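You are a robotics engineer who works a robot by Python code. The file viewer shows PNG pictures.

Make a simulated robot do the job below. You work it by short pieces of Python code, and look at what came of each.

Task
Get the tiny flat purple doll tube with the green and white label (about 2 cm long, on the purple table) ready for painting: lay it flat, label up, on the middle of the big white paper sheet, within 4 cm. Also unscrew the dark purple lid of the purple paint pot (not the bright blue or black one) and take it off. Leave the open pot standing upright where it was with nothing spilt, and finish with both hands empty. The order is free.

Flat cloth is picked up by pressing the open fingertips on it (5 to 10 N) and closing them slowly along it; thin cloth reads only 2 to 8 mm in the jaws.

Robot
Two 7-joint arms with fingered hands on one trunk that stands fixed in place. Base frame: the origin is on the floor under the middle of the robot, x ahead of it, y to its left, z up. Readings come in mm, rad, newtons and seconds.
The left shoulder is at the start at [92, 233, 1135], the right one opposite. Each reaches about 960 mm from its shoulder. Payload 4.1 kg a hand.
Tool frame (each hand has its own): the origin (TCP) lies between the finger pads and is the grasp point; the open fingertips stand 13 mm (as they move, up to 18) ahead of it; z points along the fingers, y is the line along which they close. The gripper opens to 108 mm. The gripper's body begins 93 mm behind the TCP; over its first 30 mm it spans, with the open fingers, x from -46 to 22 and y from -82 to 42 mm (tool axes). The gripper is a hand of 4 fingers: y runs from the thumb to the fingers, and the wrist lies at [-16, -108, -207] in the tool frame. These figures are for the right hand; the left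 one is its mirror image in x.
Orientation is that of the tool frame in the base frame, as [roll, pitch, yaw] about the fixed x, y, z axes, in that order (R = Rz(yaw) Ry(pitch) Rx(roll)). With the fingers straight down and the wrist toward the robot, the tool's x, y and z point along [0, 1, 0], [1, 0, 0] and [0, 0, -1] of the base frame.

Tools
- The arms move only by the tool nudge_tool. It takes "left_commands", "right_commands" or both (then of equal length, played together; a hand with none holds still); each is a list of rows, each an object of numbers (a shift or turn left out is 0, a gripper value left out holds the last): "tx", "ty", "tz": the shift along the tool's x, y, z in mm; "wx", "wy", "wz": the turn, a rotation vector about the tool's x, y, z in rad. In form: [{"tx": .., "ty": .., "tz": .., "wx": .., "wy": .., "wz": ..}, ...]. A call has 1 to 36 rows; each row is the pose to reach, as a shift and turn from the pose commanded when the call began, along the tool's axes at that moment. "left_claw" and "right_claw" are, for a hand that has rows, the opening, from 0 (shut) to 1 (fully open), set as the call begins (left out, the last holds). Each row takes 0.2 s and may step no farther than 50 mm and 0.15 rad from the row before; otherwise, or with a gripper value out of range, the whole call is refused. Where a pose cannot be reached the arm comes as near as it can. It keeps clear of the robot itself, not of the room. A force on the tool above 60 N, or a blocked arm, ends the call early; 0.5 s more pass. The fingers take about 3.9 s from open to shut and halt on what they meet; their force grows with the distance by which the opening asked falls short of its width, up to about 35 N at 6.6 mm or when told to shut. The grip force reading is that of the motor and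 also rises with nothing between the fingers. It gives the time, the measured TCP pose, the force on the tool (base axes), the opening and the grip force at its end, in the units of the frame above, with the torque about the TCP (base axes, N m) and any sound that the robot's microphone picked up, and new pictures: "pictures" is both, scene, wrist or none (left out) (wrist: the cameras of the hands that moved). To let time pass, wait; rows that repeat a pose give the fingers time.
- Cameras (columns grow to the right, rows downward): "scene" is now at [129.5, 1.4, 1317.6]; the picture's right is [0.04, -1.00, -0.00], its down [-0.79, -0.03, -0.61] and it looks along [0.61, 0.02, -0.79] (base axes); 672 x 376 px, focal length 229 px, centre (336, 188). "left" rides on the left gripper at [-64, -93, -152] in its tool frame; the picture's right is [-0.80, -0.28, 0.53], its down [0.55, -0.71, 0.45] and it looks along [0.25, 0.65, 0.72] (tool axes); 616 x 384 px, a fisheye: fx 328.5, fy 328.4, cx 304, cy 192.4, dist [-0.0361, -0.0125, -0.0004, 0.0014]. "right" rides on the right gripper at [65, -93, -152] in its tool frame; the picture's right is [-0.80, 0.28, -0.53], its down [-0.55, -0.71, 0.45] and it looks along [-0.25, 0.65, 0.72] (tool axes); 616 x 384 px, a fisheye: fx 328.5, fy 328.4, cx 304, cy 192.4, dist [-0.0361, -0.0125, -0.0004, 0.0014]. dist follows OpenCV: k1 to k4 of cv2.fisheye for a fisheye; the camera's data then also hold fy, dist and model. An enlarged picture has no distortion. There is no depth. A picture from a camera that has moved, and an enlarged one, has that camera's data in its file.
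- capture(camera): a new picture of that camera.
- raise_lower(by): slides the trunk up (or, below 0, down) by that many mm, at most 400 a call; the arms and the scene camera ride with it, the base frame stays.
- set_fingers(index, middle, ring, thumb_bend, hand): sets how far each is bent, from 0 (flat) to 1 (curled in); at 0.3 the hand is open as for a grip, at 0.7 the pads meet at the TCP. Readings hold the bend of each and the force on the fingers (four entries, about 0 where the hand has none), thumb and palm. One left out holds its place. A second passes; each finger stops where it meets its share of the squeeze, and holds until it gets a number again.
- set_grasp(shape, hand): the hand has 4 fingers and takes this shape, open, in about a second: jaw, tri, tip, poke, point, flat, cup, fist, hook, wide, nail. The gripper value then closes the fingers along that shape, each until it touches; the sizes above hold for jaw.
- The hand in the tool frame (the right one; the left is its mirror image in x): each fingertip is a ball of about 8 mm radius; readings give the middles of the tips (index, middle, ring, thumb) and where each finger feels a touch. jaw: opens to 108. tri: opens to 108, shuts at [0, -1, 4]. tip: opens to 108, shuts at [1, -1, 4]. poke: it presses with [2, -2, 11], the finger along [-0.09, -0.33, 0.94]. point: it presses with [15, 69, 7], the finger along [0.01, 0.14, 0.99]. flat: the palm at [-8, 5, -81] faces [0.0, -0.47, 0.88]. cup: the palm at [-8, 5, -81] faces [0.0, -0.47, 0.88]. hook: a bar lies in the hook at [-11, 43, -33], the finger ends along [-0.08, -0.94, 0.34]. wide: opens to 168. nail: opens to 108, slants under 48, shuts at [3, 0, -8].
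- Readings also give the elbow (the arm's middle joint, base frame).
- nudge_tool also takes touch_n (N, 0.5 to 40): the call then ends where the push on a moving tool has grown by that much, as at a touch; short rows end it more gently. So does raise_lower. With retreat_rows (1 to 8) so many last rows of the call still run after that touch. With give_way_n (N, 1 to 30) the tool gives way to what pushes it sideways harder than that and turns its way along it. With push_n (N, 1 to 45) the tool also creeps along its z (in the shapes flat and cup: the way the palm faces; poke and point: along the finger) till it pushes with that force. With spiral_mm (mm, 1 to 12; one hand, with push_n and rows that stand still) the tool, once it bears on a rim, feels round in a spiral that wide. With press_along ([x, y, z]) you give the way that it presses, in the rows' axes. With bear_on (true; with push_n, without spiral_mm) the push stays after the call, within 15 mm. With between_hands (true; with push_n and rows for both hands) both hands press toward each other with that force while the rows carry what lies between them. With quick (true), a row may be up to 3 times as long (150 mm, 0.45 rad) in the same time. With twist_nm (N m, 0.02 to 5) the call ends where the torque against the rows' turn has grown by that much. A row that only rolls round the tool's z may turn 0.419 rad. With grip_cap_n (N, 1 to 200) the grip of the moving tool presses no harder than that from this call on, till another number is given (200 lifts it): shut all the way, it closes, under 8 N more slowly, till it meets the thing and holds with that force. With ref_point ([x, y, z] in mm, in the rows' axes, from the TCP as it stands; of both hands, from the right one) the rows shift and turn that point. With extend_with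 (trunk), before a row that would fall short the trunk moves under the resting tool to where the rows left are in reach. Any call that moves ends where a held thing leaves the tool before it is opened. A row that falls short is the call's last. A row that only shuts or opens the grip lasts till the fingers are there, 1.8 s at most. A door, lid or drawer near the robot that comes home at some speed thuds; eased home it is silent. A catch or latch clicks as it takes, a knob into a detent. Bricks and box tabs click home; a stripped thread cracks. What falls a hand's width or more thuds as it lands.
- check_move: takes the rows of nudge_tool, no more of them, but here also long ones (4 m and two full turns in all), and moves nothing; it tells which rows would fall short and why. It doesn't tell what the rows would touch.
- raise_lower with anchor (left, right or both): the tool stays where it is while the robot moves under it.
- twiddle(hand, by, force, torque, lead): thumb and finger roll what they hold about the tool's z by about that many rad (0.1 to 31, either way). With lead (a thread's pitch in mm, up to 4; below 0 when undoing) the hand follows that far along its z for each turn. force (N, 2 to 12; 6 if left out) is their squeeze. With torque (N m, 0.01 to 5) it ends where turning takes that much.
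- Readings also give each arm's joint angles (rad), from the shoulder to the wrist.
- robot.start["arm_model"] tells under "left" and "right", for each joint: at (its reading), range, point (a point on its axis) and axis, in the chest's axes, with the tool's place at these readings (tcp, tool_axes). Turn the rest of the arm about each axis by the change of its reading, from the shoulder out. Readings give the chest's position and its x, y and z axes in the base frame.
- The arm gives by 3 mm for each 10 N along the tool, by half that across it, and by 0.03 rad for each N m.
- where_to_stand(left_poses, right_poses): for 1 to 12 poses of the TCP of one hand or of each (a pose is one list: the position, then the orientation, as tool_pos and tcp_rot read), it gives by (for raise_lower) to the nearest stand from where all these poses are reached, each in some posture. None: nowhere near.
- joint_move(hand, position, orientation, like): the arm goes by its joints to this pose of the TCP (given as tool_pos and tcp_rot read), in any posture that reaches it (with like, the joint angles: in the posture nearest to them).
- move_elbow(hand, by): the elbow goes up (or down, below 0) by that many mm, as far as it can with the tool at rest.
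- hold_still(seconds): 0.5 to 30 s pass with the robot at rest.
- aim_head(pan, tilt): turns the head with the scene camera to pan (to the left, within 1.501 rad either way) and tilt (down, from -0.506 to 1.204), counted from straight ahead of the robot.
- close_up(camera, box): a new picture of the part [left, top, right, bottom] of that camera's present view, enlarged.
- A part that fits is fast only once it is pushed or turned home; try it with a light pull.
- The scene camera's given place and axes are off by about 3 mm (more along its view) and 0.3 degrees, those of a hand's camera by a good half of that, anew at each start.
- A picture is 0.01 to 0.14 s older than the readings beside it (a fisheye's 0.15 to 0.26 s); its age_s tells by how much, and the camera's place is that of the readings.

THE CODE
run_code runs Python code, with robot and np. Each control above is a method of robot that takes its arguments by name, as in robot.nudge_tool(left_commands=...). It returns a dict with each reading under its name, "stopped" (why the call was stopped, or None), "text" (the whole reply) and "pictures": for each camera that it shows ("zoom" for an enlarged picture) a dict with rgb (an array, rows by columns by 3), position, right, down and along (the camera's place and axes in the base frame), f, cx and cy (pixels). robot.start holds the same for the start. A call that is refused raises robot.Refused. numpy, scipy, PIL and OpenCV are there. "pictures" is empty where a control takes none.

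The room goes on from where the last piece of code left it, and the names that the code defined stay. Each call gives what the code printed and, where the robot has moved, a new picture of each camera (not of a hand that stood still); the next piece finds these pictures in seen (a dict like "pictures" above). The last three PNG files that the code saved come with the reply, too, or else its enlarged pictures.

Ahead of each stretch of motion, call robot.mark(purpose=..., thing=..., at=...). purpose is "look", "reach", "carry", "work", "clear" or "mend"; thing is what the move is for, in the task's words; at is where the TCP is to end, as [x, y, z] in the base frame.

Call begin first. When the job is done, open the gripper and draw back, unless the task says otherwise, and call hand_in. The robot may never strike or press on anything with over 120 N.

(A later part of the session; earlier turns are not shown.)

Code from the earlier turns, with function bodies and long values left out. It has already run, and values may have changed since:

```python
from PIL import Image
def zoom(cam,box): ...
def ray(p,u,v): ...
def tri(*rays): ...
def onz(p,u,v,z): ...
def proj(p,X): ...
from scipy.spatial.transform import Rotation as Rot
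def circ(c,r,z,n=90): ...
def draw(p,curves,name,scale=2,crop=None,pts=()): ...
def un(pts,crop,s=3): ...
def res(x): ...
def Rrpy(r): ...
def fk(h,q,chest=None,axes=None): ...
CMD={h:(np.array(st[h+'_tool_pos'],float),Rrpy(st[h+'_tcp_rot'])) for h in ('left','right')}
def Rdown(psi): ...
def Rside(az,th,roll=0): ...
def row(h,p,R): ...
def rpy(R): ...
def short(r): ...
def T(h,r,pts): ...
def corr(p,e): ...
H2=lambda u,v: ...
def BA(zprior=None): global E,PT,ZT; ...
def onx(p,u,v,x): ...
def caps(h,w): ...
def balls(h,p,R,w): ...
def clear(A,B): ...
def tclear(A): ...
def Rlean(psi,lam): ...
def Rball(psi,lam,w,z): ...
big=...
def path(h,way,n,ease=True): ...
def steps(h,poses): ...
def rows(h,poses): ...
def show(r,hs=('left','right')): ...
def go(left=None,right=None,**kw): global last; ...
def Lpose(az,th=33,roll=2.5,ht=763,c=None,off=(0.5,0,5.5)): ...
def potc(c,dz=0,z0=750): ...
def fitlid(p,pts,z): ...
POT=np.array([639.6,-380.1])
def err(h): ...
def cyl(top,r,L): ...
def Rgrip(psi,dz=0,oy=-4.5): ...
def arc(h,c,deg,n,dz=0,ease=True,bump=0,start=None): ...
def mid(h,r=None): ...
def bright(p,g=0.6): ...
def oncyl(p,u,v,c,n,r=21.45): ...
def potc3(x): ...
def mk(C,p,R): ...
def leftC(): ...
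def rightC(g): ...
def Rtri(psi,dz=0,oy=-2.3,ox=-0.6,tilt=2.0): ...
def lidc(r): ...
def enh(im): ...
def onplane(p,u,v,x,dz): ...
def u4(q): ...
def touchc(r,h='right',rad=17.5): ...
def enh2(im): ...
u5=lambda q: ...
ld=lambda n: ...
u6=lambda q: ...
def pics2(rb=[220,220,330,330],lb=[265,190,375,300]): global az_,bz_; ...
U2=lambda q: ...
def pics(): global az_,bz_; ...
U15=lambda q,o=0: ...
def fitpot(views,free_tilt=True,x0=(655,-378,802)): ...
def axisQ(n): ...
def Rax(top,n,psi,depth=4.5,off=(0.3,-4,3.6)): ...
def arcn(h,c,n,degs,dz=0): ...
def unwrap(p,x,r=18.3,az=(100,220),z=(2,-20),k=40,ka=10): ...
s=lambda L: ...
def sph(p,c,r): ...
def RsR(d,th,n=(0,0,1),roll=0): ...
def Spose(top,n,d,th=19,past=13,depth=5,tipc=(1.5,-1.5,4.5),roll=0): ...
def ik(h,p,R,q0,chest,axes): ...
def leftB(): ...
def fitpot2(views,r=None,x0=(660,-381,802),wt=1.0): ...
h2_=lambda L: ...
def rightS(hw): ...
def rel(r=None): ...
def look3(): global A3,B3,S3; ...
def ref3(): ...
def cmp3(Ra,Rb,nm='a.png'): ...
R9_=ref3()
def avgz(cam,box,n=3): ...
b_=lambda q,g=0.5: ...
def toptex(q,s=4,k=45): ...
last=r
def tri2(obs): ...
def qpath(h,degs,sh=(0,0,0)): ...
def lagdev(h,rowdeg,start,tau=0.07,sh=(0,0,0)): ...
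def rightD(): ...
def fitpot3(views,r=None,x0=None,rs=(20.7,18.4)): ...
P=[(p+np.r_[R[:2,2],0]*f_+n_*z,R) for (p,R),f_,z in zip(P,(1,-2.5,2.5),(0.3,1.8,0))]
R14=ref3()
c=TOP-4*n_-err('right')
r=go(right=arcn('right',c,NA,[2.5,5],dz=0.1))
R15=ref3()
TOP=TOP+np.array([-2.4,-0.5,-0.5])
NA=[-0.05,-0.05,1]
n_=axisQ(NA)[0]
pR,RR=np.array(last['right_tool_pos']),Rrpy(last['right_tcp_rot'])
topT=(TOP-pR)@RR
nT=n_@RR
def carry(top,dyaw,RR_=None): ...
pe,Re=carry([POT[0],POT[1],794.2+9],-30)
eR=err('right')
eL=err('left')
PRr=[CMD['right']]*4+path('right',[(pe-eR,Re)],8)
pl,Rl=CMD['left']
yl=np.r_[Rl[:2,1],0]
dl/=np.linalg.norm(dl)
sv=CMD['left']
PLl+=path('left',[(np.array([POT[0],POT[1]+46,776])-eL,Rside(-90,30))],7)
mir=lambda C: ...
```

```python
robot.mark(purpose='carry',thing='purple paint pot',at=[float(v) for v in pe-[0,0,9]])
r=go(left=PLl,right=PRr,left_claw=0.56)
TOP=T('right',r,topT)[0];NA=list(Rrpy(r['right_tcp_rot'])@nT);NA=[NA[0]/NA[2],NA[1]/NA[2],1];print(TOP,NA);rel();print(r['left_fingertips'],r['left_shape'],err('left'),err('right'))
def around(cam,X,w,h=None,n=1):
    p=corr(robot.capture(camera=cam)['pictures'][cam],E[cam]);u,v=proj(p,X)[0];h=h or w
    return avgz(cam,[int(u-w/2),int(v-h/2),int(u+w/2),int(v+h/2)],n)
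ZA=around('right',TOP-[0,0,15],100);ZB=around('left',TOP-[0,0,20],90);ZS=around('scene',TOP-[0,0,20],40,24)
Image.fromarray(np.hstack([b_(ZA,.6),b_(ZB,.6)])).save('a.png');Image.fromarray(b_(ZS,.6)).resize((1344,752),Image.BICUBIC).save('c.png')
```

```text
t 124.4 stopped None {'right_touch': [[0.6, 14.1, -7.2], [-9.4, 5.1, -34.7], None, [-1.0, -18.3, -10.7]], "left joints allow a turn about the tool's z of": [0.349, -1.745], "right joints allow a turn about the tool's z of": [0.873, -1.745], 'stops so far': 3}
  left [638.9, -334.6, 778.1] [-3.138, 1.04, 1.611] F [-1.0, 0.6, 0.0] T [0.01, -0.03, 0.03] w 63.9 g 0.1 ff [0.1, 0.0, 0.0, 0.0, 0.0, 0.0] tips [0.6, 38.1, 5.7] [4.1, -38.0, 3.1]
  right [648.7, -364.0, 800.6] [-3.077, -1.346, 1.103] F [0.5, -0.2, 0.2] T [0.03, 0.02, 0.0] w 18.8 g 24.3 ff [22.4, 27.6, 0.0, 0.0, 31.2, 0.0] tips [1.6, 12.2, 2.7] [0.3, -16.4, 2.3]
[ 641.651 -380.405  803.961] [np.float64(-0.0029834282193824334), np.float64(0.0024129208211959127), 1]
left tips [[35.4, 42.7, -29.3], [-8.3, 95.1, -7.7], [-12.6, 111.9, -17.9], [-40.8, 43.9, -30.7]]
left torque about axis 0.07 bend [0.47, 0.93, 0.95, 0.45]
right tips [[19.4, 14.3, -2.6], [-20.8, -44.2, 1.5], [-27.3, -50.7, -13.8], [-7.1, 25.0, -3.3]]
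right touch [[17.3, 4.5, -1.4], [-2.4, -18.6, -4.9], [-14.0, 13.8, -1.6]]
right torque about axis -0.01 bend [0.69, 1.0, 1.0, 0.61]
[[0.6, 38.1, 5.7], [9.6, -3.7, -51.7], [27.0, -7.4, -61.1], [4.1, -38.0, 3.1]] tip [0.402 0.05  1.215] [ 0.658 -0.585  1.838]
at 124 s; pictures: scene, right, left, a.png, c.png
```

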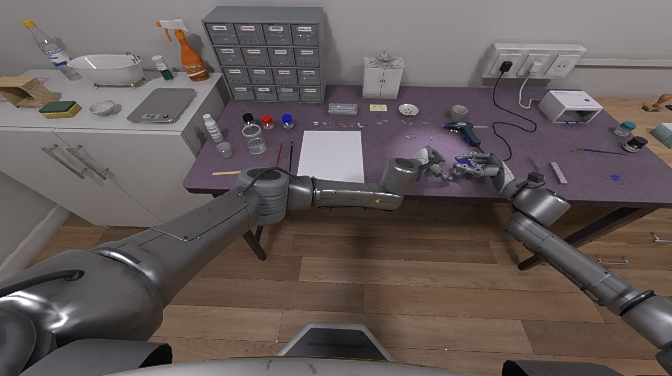

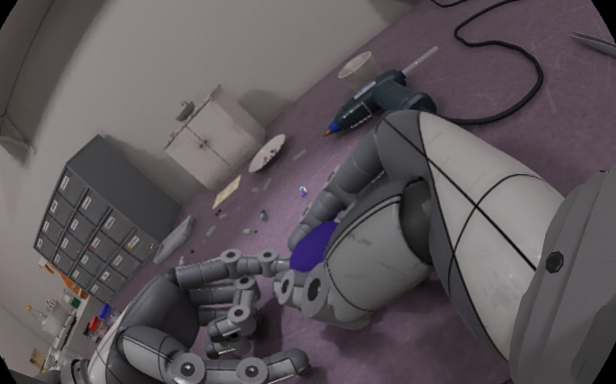

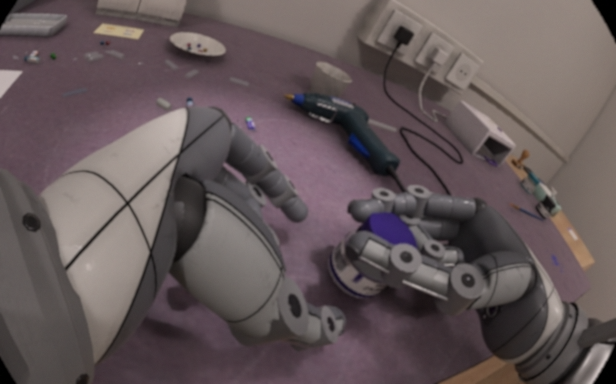

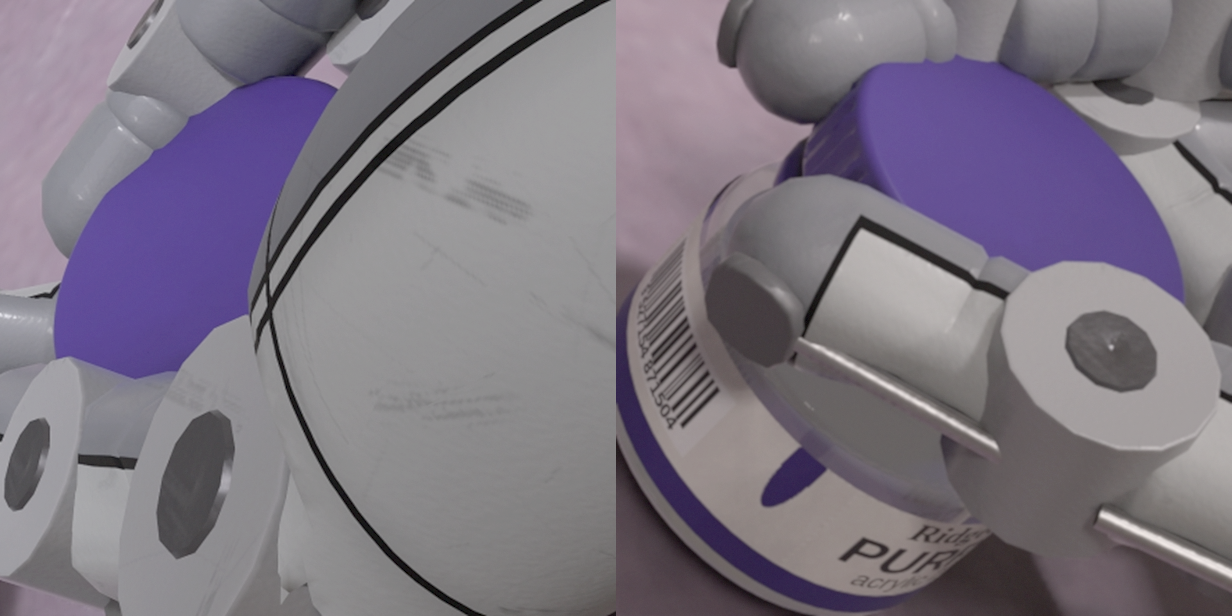

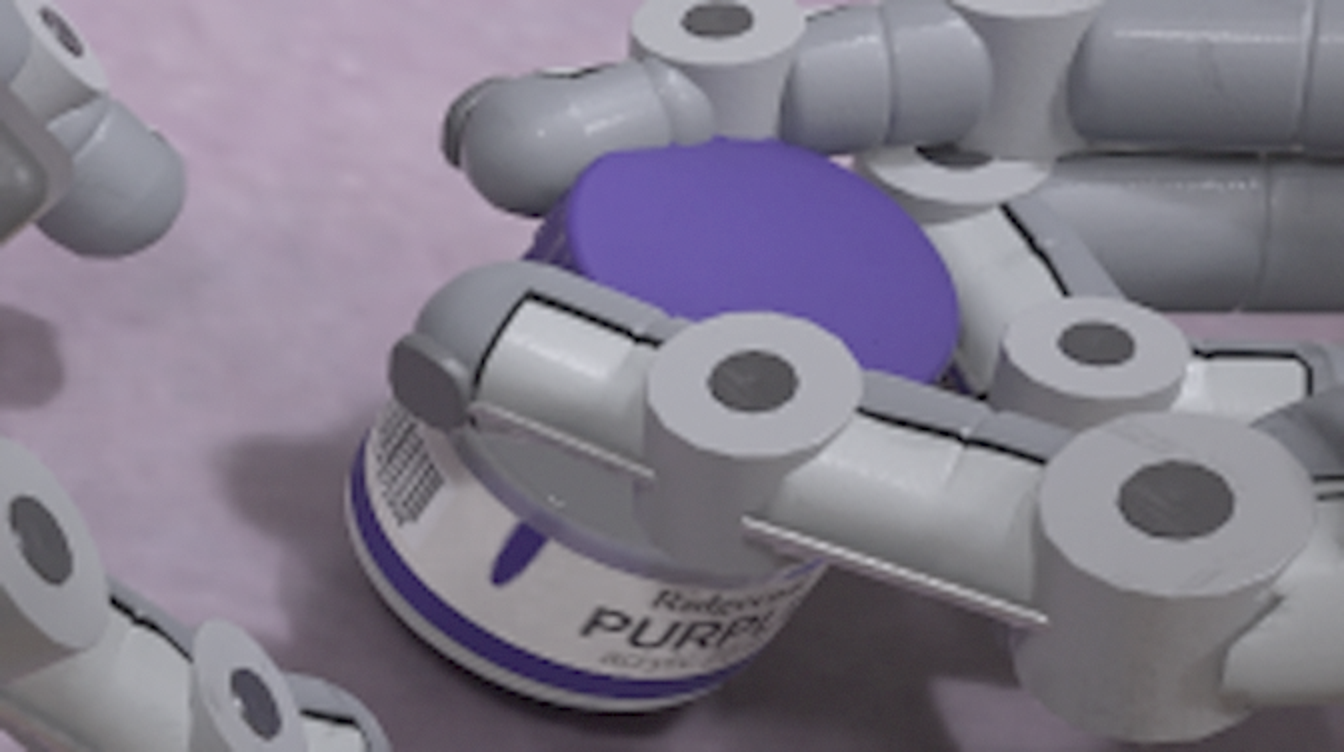

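```python
import inspect
show(last);rel()
print(TOP,NA,topT,nT)
from PIL import Image
c=TOP-np.array([0,0,22])
ZA=around('right',c,190,150,2);ZB=around('left',c,190,150,2);ZS=around('scene',c,70,50,3)
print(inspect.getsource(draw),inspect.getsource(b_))
```

```text
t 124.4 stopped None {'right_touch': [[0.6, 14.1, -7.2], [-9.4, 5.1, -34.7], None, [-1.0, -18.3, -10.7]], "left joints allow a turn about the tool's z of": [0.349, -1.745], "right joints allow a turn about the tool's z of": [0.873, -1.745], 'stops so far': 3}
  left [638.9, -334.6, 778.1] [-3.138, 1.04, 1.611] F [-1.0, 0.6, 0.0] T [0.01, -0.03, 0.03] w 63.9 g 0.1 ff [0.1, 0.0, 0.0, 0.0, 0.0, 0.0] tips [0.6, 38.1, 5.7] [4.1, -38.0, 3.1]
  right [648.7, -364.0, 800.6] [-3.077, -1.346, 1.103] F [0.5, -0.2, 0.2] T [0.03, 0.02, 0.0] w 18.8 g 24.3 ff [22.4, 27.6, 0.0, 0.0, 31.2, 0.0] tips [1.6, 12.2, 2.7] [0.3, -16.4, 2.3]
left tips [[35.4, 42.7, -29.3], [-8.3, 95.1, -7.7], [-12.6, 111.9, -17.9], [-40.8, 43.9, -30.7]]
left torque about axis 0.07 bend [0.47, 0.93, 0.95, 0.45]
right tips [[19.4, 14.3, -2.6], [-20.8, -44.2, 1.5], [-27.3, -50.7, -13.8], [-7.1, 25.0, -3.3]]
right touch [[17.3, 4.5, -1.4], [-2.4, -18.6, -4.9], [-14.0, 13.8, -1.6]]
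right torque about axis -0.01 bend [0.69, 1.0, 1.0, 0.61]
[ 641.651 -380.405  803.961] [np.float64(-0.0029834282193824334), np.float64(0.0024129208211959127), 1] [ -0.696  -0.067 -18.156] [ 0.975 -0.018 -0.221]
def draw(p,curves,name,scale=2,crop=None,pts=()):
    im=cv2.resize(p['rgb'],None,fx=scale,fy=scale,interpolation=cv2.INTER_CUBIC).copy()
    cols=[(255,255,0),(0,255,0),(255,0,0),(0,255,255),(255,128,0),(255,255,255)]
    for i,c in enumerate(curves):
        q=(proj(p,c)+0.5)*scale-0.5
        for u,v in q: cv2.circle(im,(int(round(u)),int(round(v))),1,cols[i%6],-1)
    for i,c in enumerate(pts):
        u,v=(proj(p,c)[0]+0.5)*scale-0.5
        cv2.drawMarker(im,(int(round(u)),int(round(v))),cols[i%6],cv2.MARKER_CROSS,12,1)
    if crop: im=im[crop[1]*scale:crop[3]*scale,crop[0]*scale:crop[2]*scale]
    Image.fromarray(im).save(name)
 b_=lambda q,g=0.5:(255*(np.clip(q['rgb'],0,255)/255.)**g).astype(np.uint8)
at 124 s; pictures: 410_zoom.png, 411_zoom.png, 412_zoom.png
```

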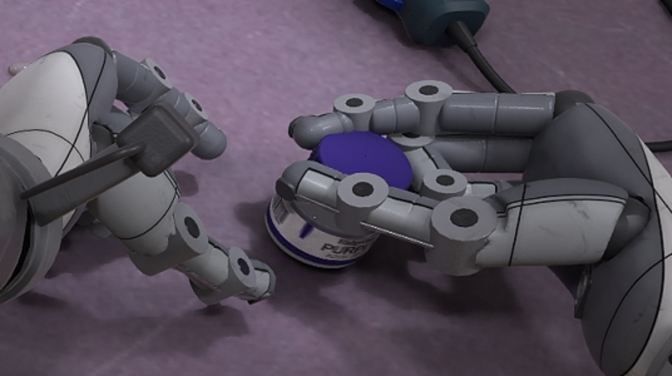

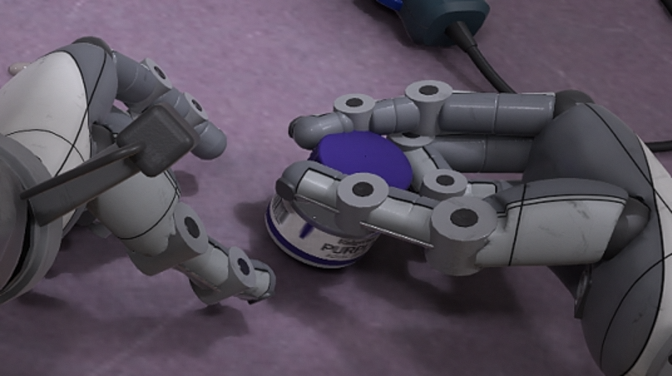

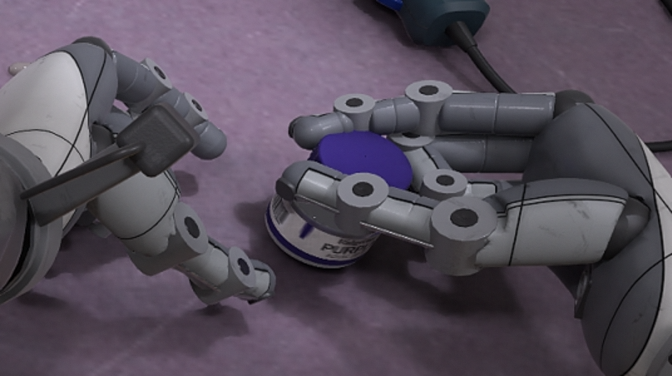

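```python
def ov(p,x,name,g=0.6,scale=2,pts=()):
    q=dict(p);q['rgb']=b_(p,g);draw(q,potc3(x),name,scale=scale,pts=pts)
x=np.r_[TOP,NA[0],NA[1]]
ov(ZA,x,'a.png');ov(ZB,x,'b.png');ov(ZS,x,'s.png')
print(oncyl(ZS,305,228,TOP,NA),oncyl(ZS,291,213,TOP,NA))
```

```text
(np.float64(130.50079041692607), np.float64(-29.437568659912113)) (np.float64(107.70827386589826), np.float64(-28.46720539831129))
at 124 s; pictures: a.png, b.png, s.png
```

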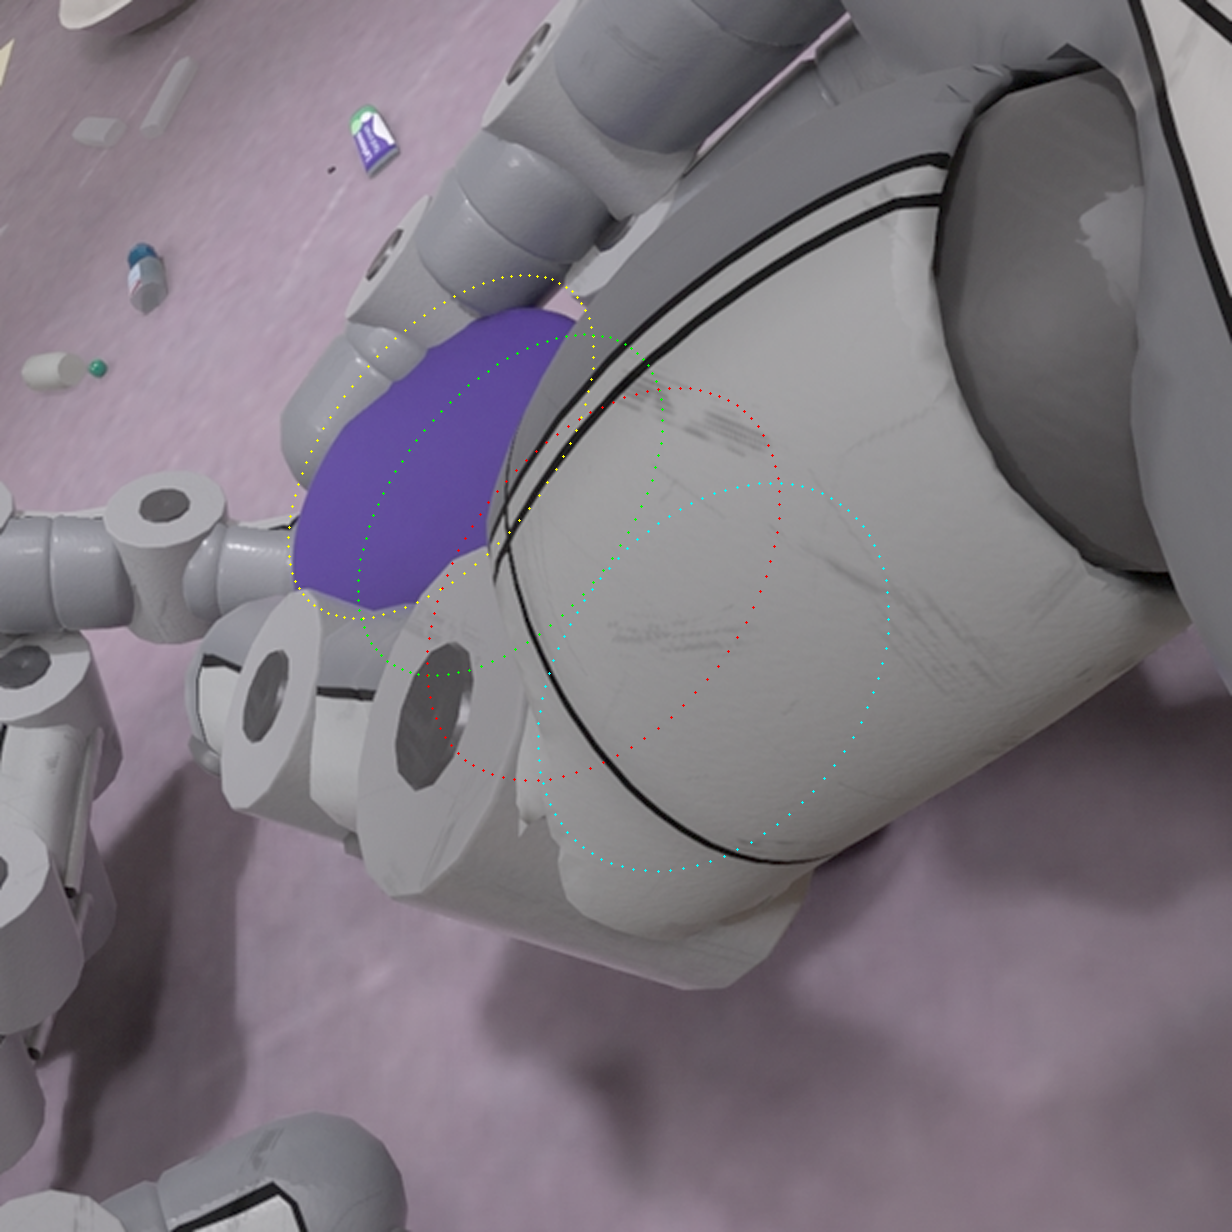

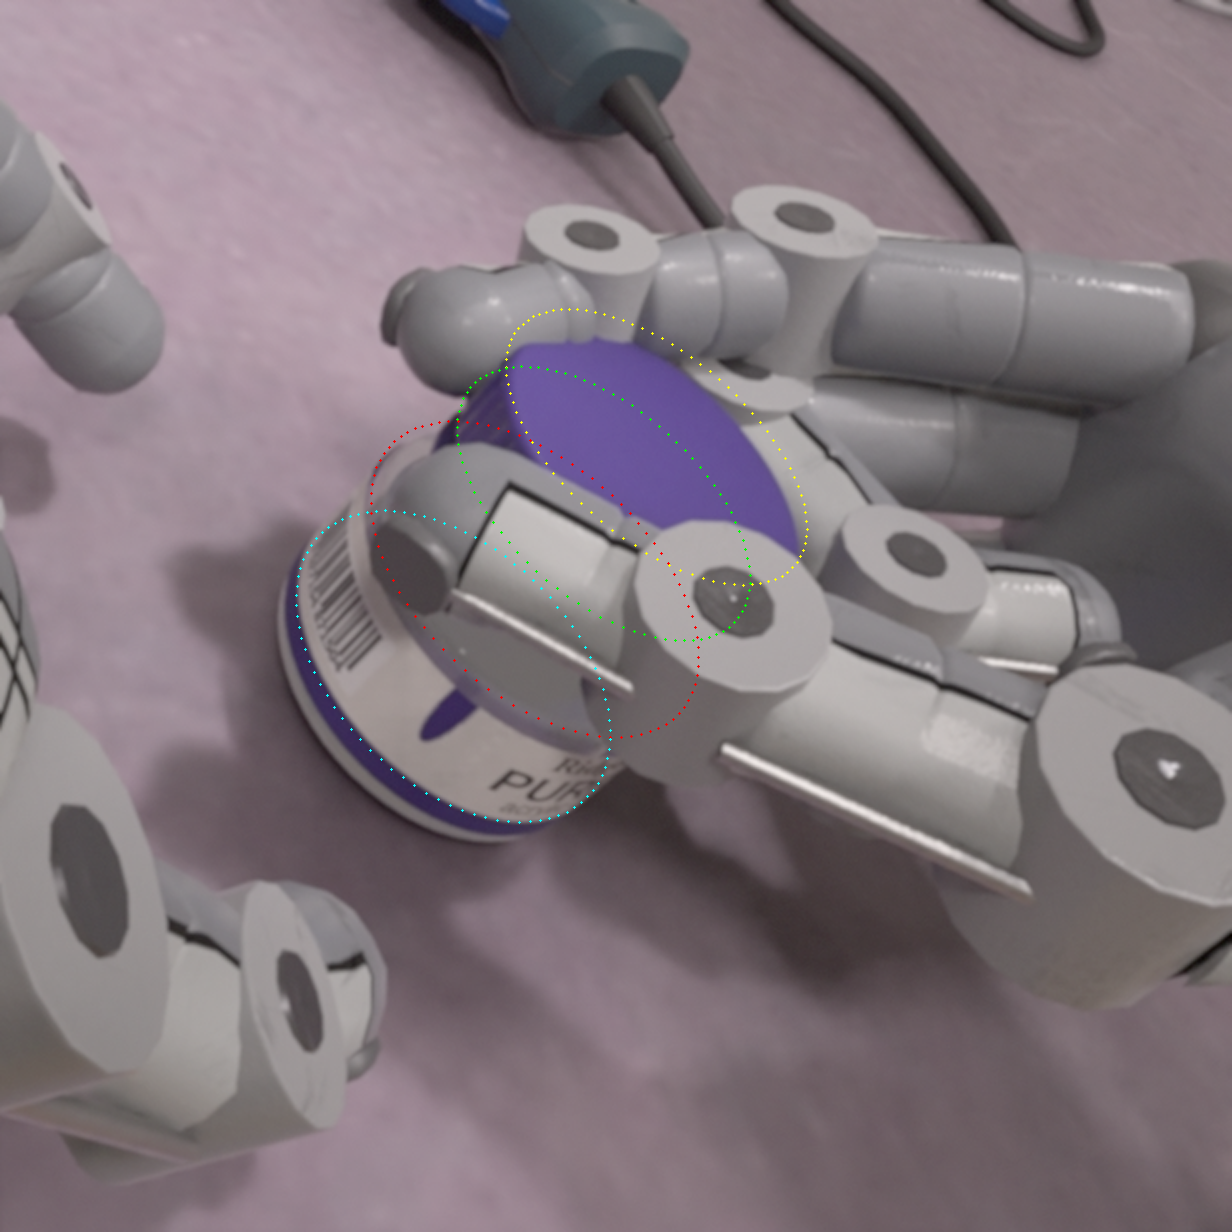

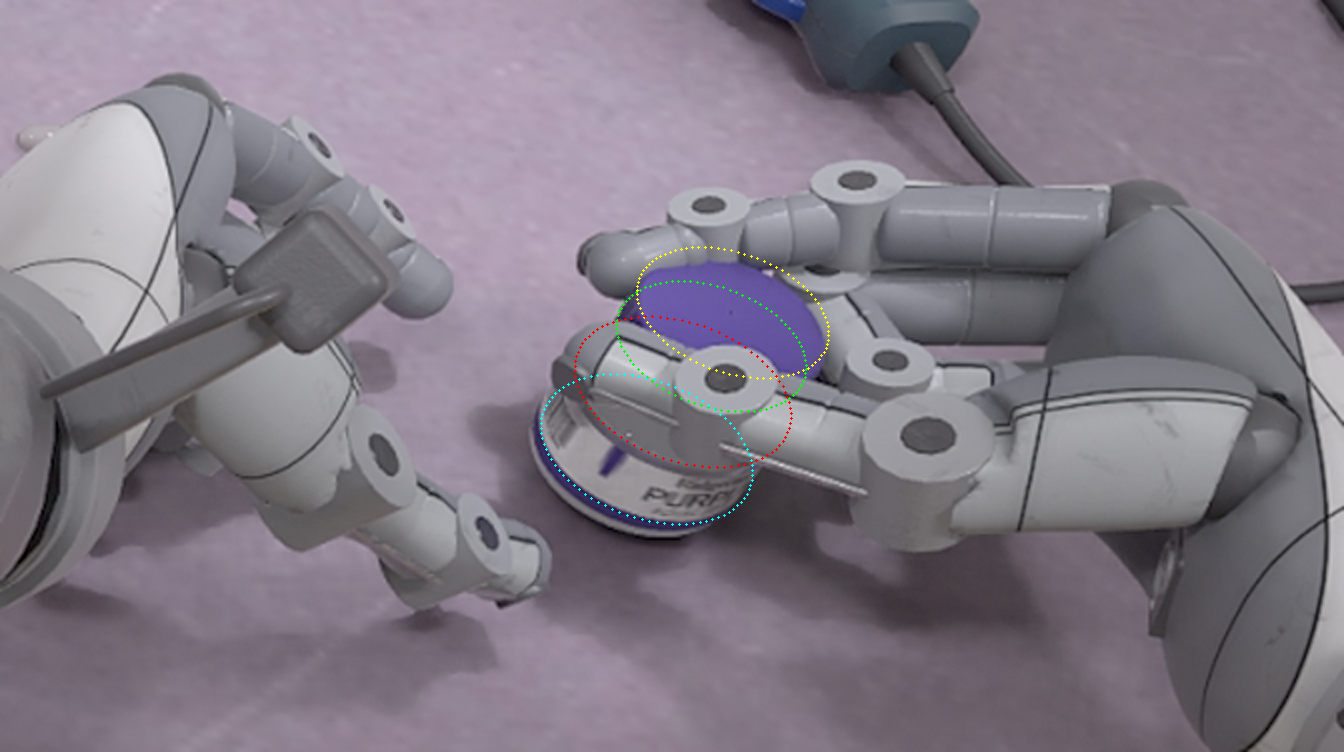

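```python
h=lambda L:[((u+0.5)/2-0.5,(v+0.5)/2-0.5) for u,v in L]
x=fitpot3([(ZA,dict(top=h([(293,560),(302,500),(525,307),(575,322),(500,312)]))),
 (ZB,dict(top=h([(506,370),(520,430),(700,387),(760,452),(795,530)]),lb=h([(437,445)]),lt=h([(400,630),(480,706),(560,745),(600,755)]))),
 (ZS,dict(top=h([(638,295),(800,292),(825,340)]),lt=h([(625,450),(700,475)])))])
ov(ZA,x,'a.png');ov(ZB,x,'b.png');ov(ZS,x,'s.png')
n=[x[3],x[4],1]
print(oncyl(ZS,305,231,x[:3],n),oncyl(ZB,222,358,x[:3],n),oncyl(ZB,184,325,x[:3],n),oncyl(ZB,163,275,x[:3],n))
```

```text
[ 640.031 -379.634  802.996   -0.012   -0.005] 0.7168005377505385
(np.float64(132.16828207396176), np.float64(-28.314034213038585)) (np.float64(132.56768542910478), np.float64(-28.00581821991771)) (np.float64(104.48152745469488), np.float64(-30.004726934444744)) (np.float64(63.69569623410086), np.float64(-32.48224902193269))
at 124 s; pictures: a.png, b.png, s.png
```

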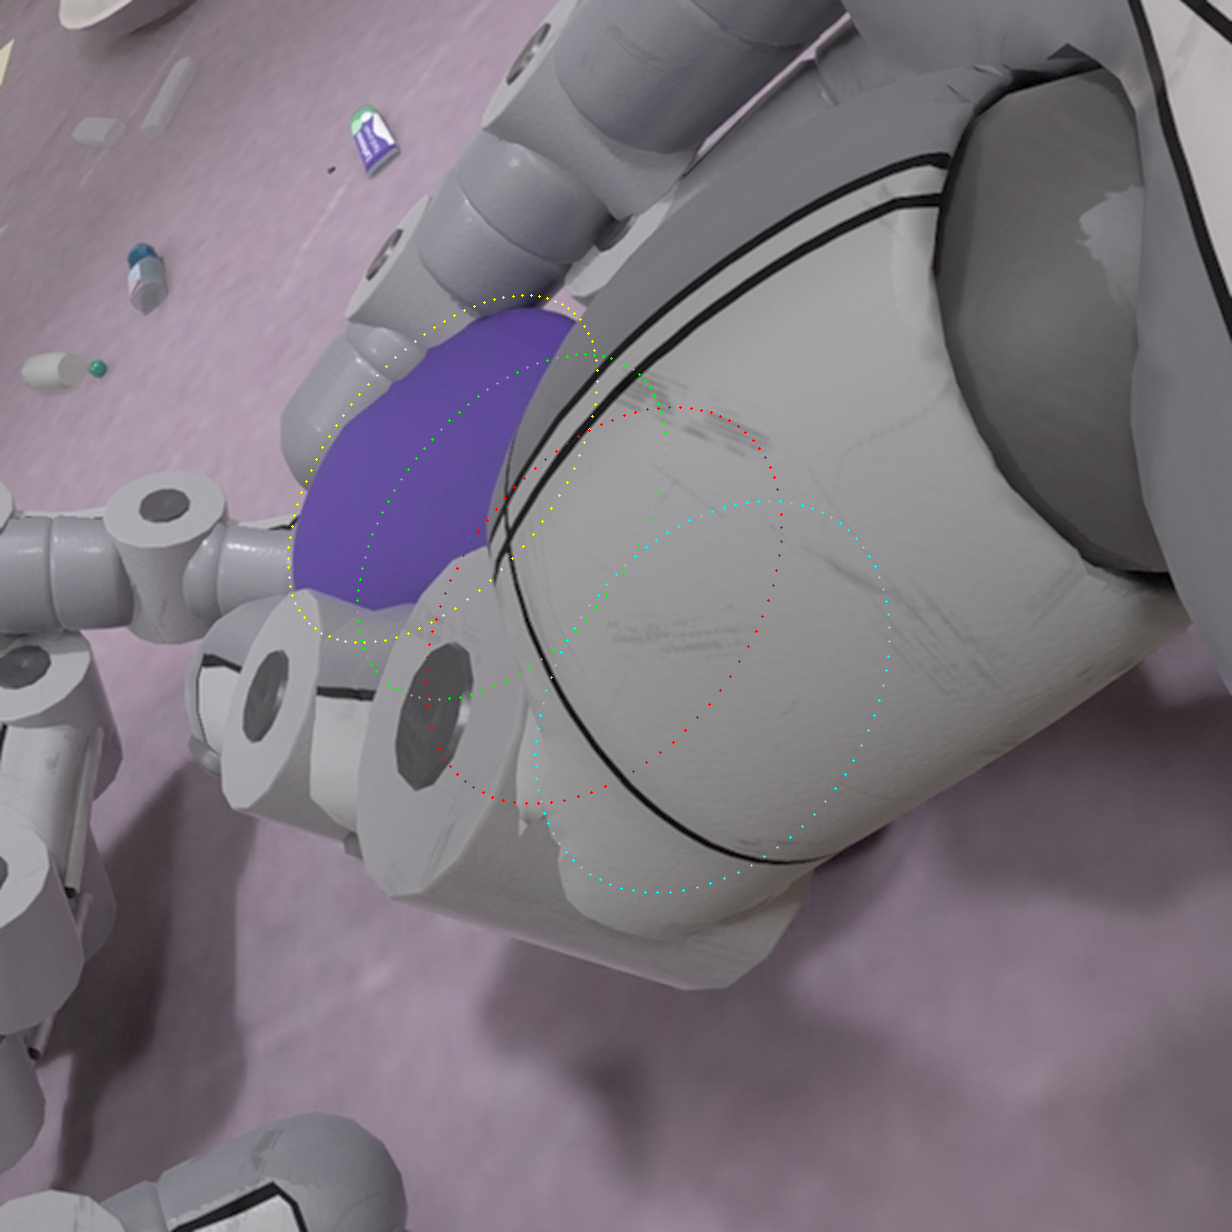

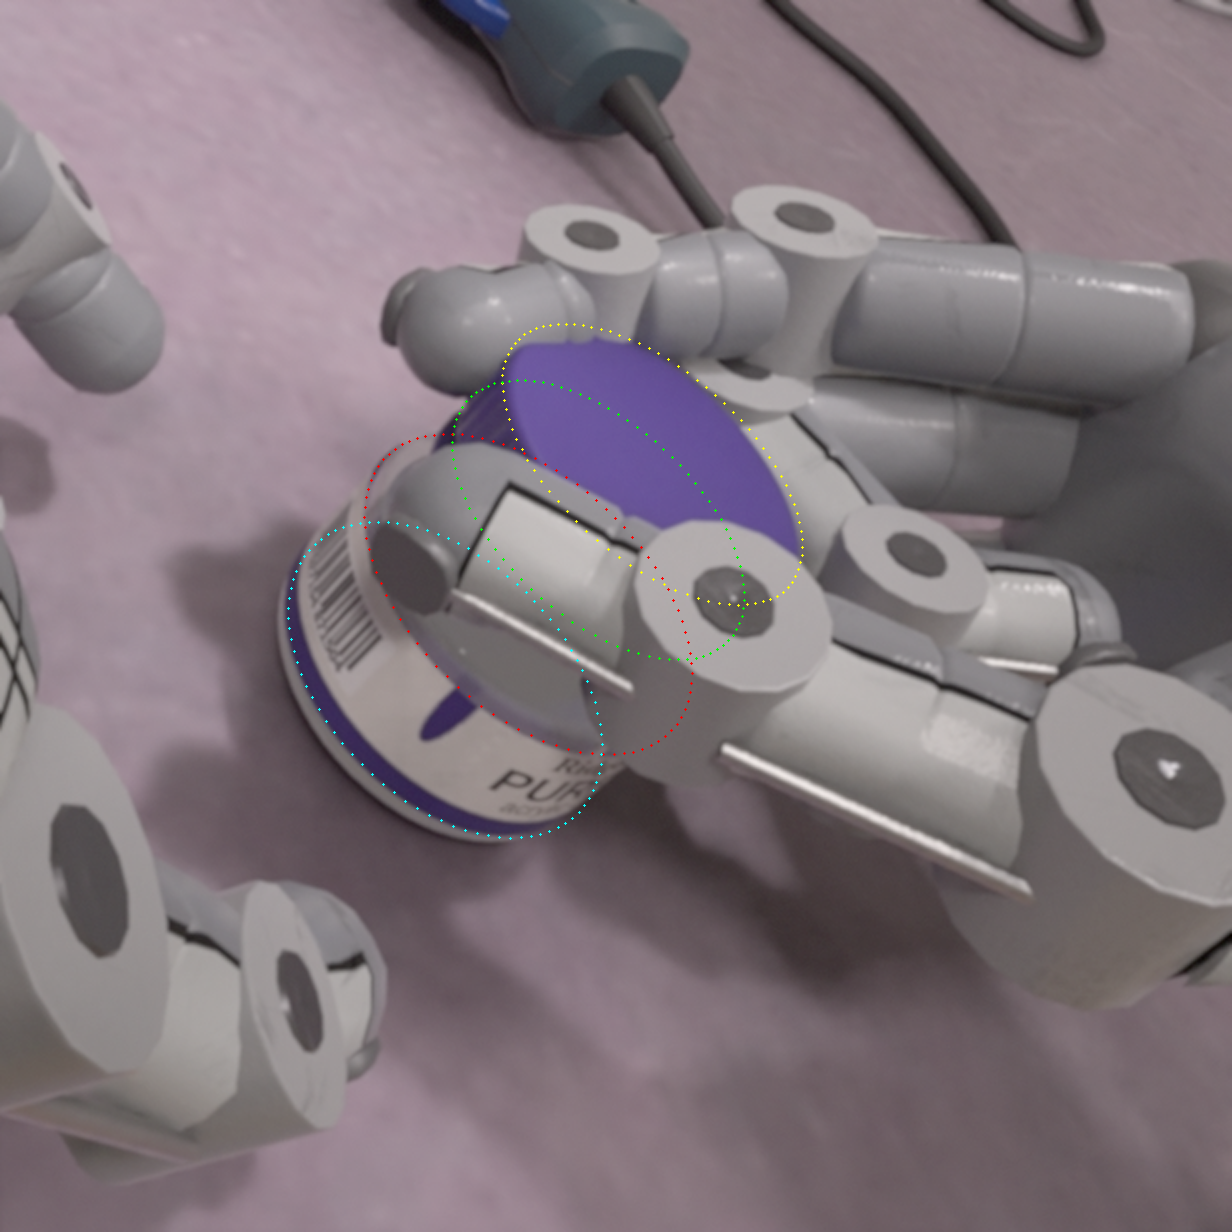

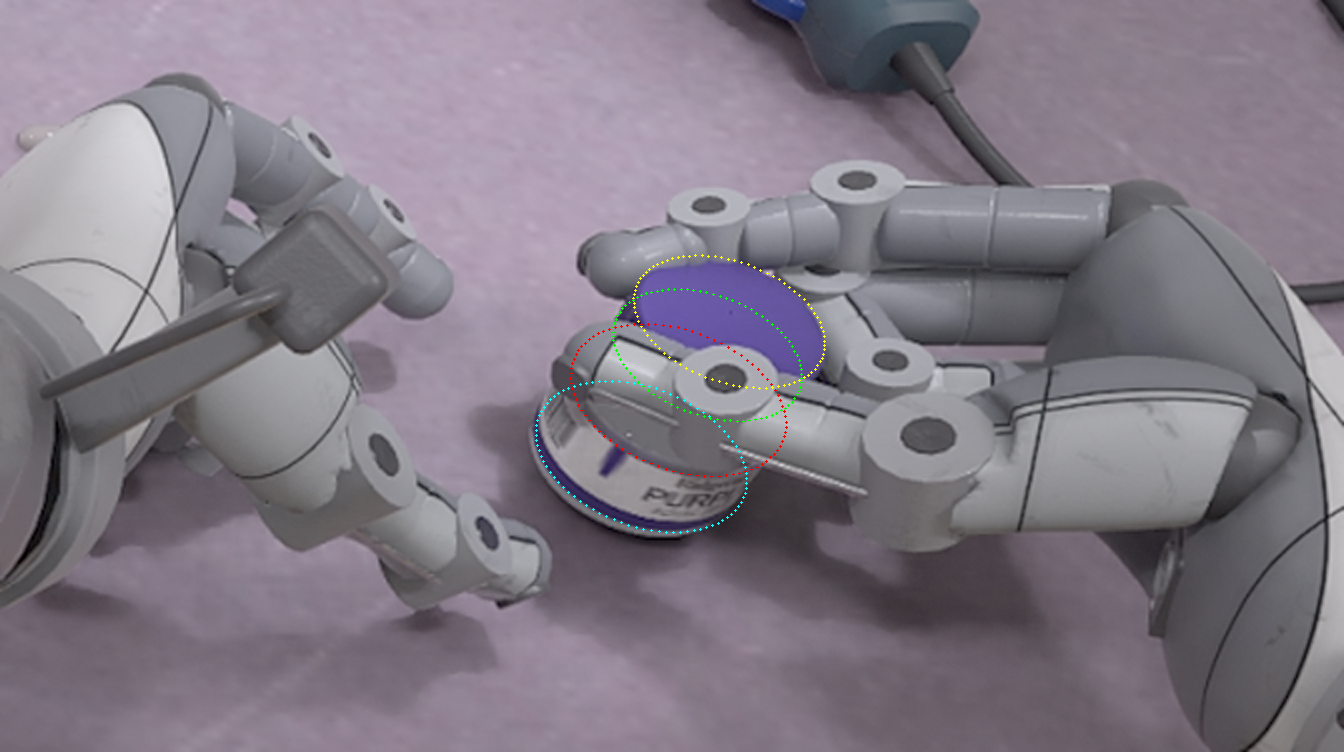

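```python
TOP=x[:3].copy();NA=[x[3],x[4],1]
RR=Rrpy(last['right_tcp_rot']);pR=np.array(last['right_tool_pos'])
topT=RR.T@(TOP-pR);nT=RR.T@axisQ(NA)[0]
p1,R1=carry([POT[0],POT[1],801.0],-12)
e=err('right');print(e,p1,CMD['right'][0])
ps=path('right',[(p1-e,R1)],4)
p2=p1-e
ps+=[(p2+np.array([0,0,-dz]),R1) for dz in (1.5,3,4,5,6,7,8)]
print(short(robot.check_move(right_commands=rows('right',ps))))
robot.mark(purpose='carry',thing='purple paint pot',at=[float(v) for v in p1-np.array([0,0,6.6])])
r=go(right=ps,touch_n=2.5)
RR=Rrpy(r['right_tcp_rot']);TOP=np.array(r['right_tool_pos'])+RR@topT;NA=RR@nT;print(TOP,NA);rel()
```

```text
[ 0.658 -0.585  1.838] [ 651.298 -366.617  798.417] [ 648.042 -363.415  798.762]
{}
t 127.2 stopped stopped in row 11 (right hand): the force on the tool changed by as much as was asked; the commanded pose now lies on the row's line, as far along as the tool got {'right_touch': [[1.4, 11.6, -5.0], [-8.6, 4.2, -34.9], None, [-1.2, -18.1, -10.5]], "right joints allow a turn about the tool's z of": [3.142, -5.934], 'stops so far': 3, 'stopped in row 11 (right hand)': "the force on the tool changed by as much as was asked; the commanded pose now lies on the row's line, as far along as the tool got"}
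  left [638.4, -334.7, 778.1] [-3.138, 1.04, 1.611] F [0.0, -0.2, 0.2] T [-0.04, 0.0, -0.03] w 63.9 g 0.1 ff [0.0, 0.1, 0.0, 0.0, 0.0, 0.0] tips [0.6, 38.1, 5.7] [4.1, -38.0, 3.1]
  right [648.3, -366.0, 792.0] [-3.053, -1.335, 0.881] F [-0.1, -0.3, 1.9] T [-0.03, 0.05, -0.02] w 18.9 g 27.7 ff [23.2, 30.7, 0.0, 0.0, 34.4, 0.0] tips [1.4, 11.3, 3.1] [0.3, -16.4, 2.3]
[ 636.744 -379.603  794.595] [-0.002  0.002  1.   ]
left tips [[39.9, 41.8, -19.9], [-3.8, 94.2, 1.6], [-8.2, 111.0, -8.6], [-36.3, 42.9, -21.4]]
left torque about axis -0.03 bend [0.47, 0.93, 0.95, 0.45]
right tips [[22.8, 9.9, -2.2], [-27.7, -40.3, 3.0], [-35.5, -45.4, -12.2], [-0.6, 24.8, -2.4]]
right touch [[18.6, 3.3, -0.3], [-5.4, -18.4, -3.0], [-9.3, 15.2, -0.9]]
right torque about axis -0.02 bend [0.69, 1.0, 1.0, 0.61]
at 127 s; pictures: scene, right
```

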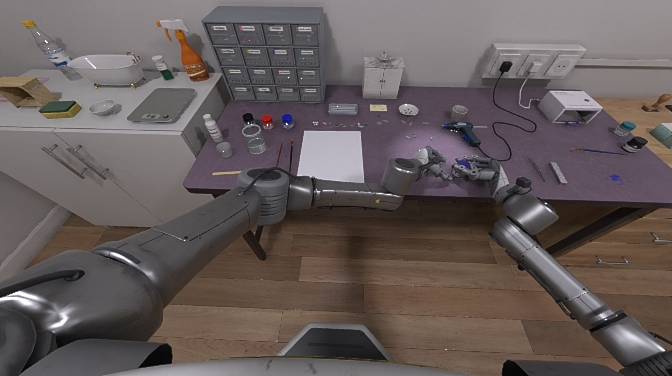

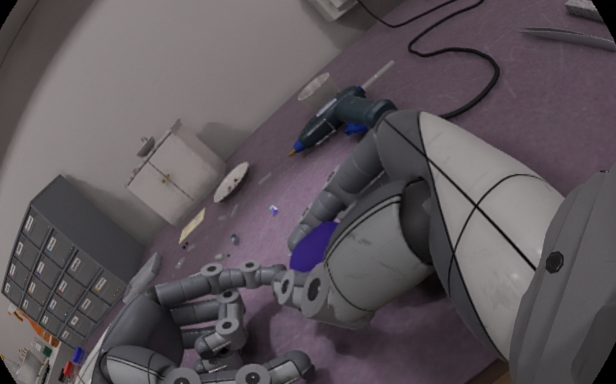

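```python
ch=last['chest position'];ax=last['chest axes']
PC=np.array([TOP[0],TOP[1]])
def Lpose(az,th,z,past=1.5):
    R=Rside(az,th);a=np.radians(az)
    tipc=np.array([1.5,-0.5,3.8])
    p=np.array([PC[0]+past*np.cos(a),PC[1]+past*np.sin(a),0])-R@tipc;p[2]=z;return p,R
for az in (-90,-100,-80):
  for th,z in ((30,768.5),):
    pL,RL=Lpose(az,th,z);L=mk(mir(rightS(28)),pL,RL)
    print(az,th,pL,tclear(L),short(robot.check_move(left_commands=rows('left',[(pL,RL)]))))
    for psi in (30,15,0,-20,-40,-55,-68,-80,-90):
        p,R=Rax(TOP,(0,0,1),psi,depth=4,off=(-1.5,-0.5,3.6))
        out=[clear(mk(rightS(hw),p,R),L) for hw in (26,33)]
        tw=min(clear(mk(rightS(30)[:9],p,Rot.from_rotvec([0,0,s*0.35]).as_matrix()@R),L) for s in(-1,1))
        q,e=ik('right',p,R,np.array(last['right_joint angles']),ch,ax)
        print('   ',psi,out,tw,clear(big(mk(rightS(30),p,R)),big(L)),q.round(2),round(e,3))
```

```text
-90 30 [ 637.244 -378.562  768.5  ] (1.8, 'rprox') {}
    30 [(2.8, 'idip', 'ipip'), (-2.1, 'itip', 'imid')] (0.2, 'itip', 'idip') (16.1, np.str_('iprox'), np.str_('iprox')) [ 0.76  1.31 -0.94  1.49 -1.49  0.72  2.84] 0.0
    15 [(1.9, 'itip', 'idip'), (-1.5, 'itip', 'imid')] (0.5, 'idip', 'ipip') (21.6, np.str_('iprox'), np.str_('iprox')) [ 0.68  1.31 -0.94  1.95  0.91 -0.82  0.71] 0.0
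    0 [(3.2, 'itip', 'idip'), (1.1, 'itip', 'idip')] (-2.7, 'ttip', 'tip') (11.1, np.str_('cam'), np.str_('cam')) [ 0.66  1.27 -0.92  1.99  0.72 -1.    1.05] 0.0
    -20 [(-1.0, 'ttip', 'tip'), (-3.0, 'ttip', 'tip')] (-2.7, 'ttip', 'tmid') (7.8, np.str_('cam'), np.str_('cam')) [ 0.64  1.17 -0.87  2.    0.59 -1.3   1.36] 0.0
    -40 [(-0.9, 'ttip', 'tip'), (-4.3, 'ttip', 'tmid')] (-2.2, 'ttip', 'tip') (19.0, np.str_('tmcp'), np.str_('tmeta')) [ 0.65  1.04 -0.82  1.97  0.52 -1.61  1.61] 0.0
    -55 [(2.7, 'ttip', 'tip'), (-1.9, 'ttip', 'tmid')] (-3.1, 'ttip', 'tip') (16.4, np.str_('base'), np.str_('cam')) [ 0.66  0.93 -0.77  1.91  0.49 -1.82  1.76] 0.0
    -68 [(4.6, 'tip', 'tmeta'), (0.1, 'tip', 'tmeta')] (-2.3, 'ttip', 'mmid') (17.0, np.str_('tmcp'), np.str_('tmeta')) [ 0.67  0.82 -0.71  1.83  0.45 -1.99  1.87] 0.0
    -80 [(1.3, 'ttip', 'mmid'), (-0.5, 'ttip', 'mmid')] (-2.7, 'ttip', 'mmid') (19.3, np.str_('tmcp'), np.str_('tmeta')) [ 0.83  0.92 -0.94  1.8   0.7  -2.01  2.23] 0.0
    -90 [(-0.3, 'ttip', 'mmid'), (-3.2, 'ttip', 'mmid')] (-1.9, 'ttip', 'mmid') (17.1, np.str_('tmcp'), np.str_('palm1')) [ 0.95  0.95 -1.08  1.76  0.89 -2.01  2.46] 0.0
-100 30 [ 637.417 -378.665  768.5  ] (1.8, 'rprox') {}
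    30 [(3.4, 'idip', 'ipip'), (-0.4, 'idip', 'iprox')] (-0.0, 'itip', 'mmid') (13.6, np.str_('iprox'), np.str_('iprox')) [ 0.76  1.31 -0.94  1.49 -1.49  0.72  2.84] 0.0
    15 [(2.8, 'itip', 'idip'), (-2.4, 'itip', 'imid')] (0.8, 'itip', 'idip') (17.8, np.str_('iprox'), np.str_('iprox')) [ 0.68  1.31 -0.94  1.95  0.91 -0.82  0.71] 0.0
    0 [(1.9, 'itip', 'idip'), (-0.8, 'itip', 'idip')] (-0.1, 'itip', 'imid') (23.7, np.str_('iprox'), np.str_('iprox')) [ 0.66  1.27 -0.92  1.99  0.72 -1.    1.05] 0.0
    -20 [(1.0, 'ttip', 'tip'), (0.1, 'ttip', 'tip')] (-3.7, 'ttip', 'tip') (4.6, np.str_('cam'), np.str_('cam')) [ 0.64  1.17 -0.87  2.    0.59 -1.3   1.36] 0.0
    -40 [(-1.7, 'ttip', 'tip'), (-4.2, 'ttip', 'tip')] (-1.4, 'ttip', 'tmid') (19.2, np.str_('cam'), np.str_('cam')) [ 0.65  1.04 -0.82  1.97  0.52 -1.61  1.61] 0.0
    -55 [(0.1, 'ttip', 'tip'), (-4.1, 'ttip', 'tmid')] (-2.9, 'ttip', 'tip') (18.0, np.str_('tmcp'), np.str_('tmeta')) [ 0.66  0.93 -0.77  1.91  0.49 -1.82  1.76] 0.0
    -68 [(3.7, 'ttip', 'tip'), (-0.9, 'ttip', 'tmid')] (-2.8, 'ttip', 'tip') (16.3, np.str_('base'), np.str_('cam')) [ 0.67  0.82 -0.71  1.83  0.45 -1.99  1.87] 0.0
    -80 [(4.1, 'ttip', 'mmid'), (0.4, 'tip', 'tmeta')] (-2.5, 'ttip', 'mmid') (17.3, np.str_('tmcp'), np.str_('tmeta')) [ 0.83  0.92 -0.94  1.8   0.7  -2.01  2.23] 0.0
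    -90 [(1.3, 'ttip', 'mmid'), (-0.5, 'ttip', 'mmid')] (-2.7, 'ttip', 'mmid') (19.3, np.str_('tmcp'), np.str_('tmeta')) [ 0.95  0.95 -1.08  1.76  0.89 -2.01  2.46] 0.0
-80 30 [ 637.056 -378.491  768.5  ] (1.8, 'rprox') {}
    30 [(2.2, 'itip', 'idip'), (-2.2, 'itip', 'imid')] (0.9, 'idip', 'iprox') (19.6, np.str_('iprox'), np.str_('iprox')) [ 0.76  1.31 -0.94  1.49 -1.49  0.72  2.84] 0.0
    15 [(2.4, 'itip', 'idip'), (-0.1, 'itip', 'idip')] (-1.5, 'ttip', 'tip') (17.2, np.str_('cam'), np.str_('cam')) [ 0.68  1.31 -0.94  1.95  0.91 -0.82  0.71] 0.0
    0 [(1.0, 'ttip', 'tip'), (0.1, 'ttip', 'tip')] (-3.7, 'ttip', 'tip') (4.6, np.str_('cam'), np.str_('cam')) [ 0.66  1.27 -0.92  1.99  0.72 -1.    1.05] 0.0
    -20 [(-1.7, 'ttip', 'tip'), (-4.2, 'ttip', 'tip')] (-1.4, 'ttip', 'tmid') (19.2, np.str_('cam'), np.str_('cam')) [ 0.64  1.17 -0.87  2.    0.59 -1.3   1.36] 0.0
    -40 [(1.3, 'ttip', 'tip'), (-3.3, 'ttip', 'tmid')] (-3.3, 'ttip', 'tip') (17.3, np.str_('tmcp'), np.str_('tmeta')) [ 0.65  1.04 -0.82  1.97  0.52 -1.61  1.61] 0.0
    -55 [(4.2, 'tip', 'tmeta'), (-0.3, 'tip', 'tmeta')] (-1.7, 'ttip', 'mmid') (16.8, np.str_('tmcp'), np.str_('tmeta')) [ 0.66  0.93 -0.77  1.91  0.49 -1.82  1.76] 0.0
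    -68 [(1.8, 'ttip', 'mmid'), (0.2, 'ttip', 'mmid')] (-2.8, 'ttip', 'mmid') (18.8, np.str_('tmcp'), np.str_('tmeta')) [ 0.67  0.82 -0.71  1.83  0.45 -1.99  1.87] 0.0
    -80 [(-0.3, 'ttip', 'mmid'), (-3.2, 'ttip', 'mmid')] (-1.9, 'ttip', 'mmid') (17.1, np.str_('tmcp'), np.str_('palm1')) [ 0.83  0.92 -0.94  1.8   0.7  -2.01  2.23] 0.0
    -90 [(-0.4, 'ttip', 'mmid'), (-3.4, 'ttip', 'mmid')] (-0.8, 'ttip', 'mmid') (15.2, np.str_('tmcp'), np.str_('palm1')) [ 0.95  0.95 -1.08  1.76  0.89 -2.01  2.46] 0.0
at 127 s; pictures: scene
```

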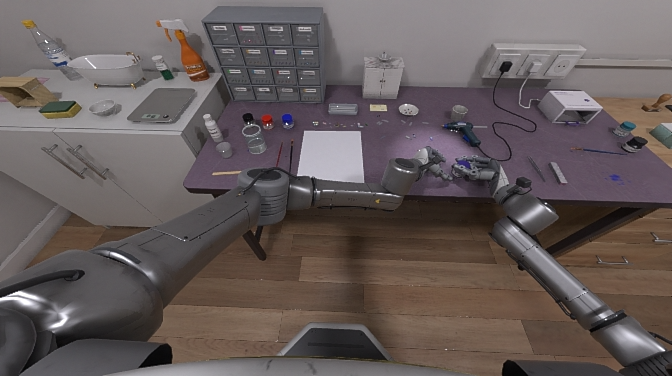

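```python
p0,R0=CMD['right'];d=R0[:,2].copy();d[2]=0;d/=np.linalg.norm(d)
ps=[(p0-d*s+np.array([0,0,dz]),R0) for s,dz in ((1.5,0),(3.5,0.2),(5.5,0.5),(7,0.8),(8,1.2),(9,1.6))]
robot.mark(purpose='clear',thing='lid of the purple paint pot',at=[float(v) for v in ps[-1][0]])
r=go(right=ps,right_claw=0.46);rel()
c=TOP-np.array([0,0,22])
ZA=around('right',c,190,150,2);ZB=around('left',c,190,150,2);ZS=around('scene',c,70,50,3)
x=np.r_[TOP,0,0]
ov(ZA,x,'a.png',scale=1);ov(ZB,x,'b.png');ov(ZS,x,'s.png')
```

```text
t 128.8 stopped None {"right joints allow a turn about the tool's z of": [3.142, -5.934], 'stops so far': 3}
  left [638.6, -334.6, 778.0] [-3.138, 1.04, 1.611] F [0.2, -0.5, 0.9] T [0.01, 0.01, -0.02] w 63.9 g 0.0 ff [0.0, 0.0, 0.0, 0.1, 0.0, 0.0] tips [0.6, 38.1, 5.7] [4.1, -38.0, 3.1]
  right [644.9, -374.7, 793.2] [-3.05, -1.338, 0.879] F [-0.7, -0.7, 0.4] T [-0.02, 0.01, -0.03] w 51.0 g 0.1 ff [0.0, 0.0, 0.0, 0.1, 0.0, 0.0] tips [0.0, 33.5, 3.4] [-2.7, -34.6, 2.9]
left tips [[40.1, 41.9, -20.0], [-3.6, 94.3, 1.5], [-8.0, 111.1, -8.7], [-36.1, 43.0, -21.5]]
left torque about axis -0.03 bend [0.47, 0.93, 0.95, 0.45]
right tips [[37.6, -11.3, -3.0], [-24.5, -35.5, 0.7], [-34.6, -44.1, -14.0], [-19.2, 26.4, -3.9]]
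right torque about axis -0.03 bend [0.51, 0.93, 0.95, 0.5]
at 129 s; pictures: scene, right, a.png, b.png, s.png
```

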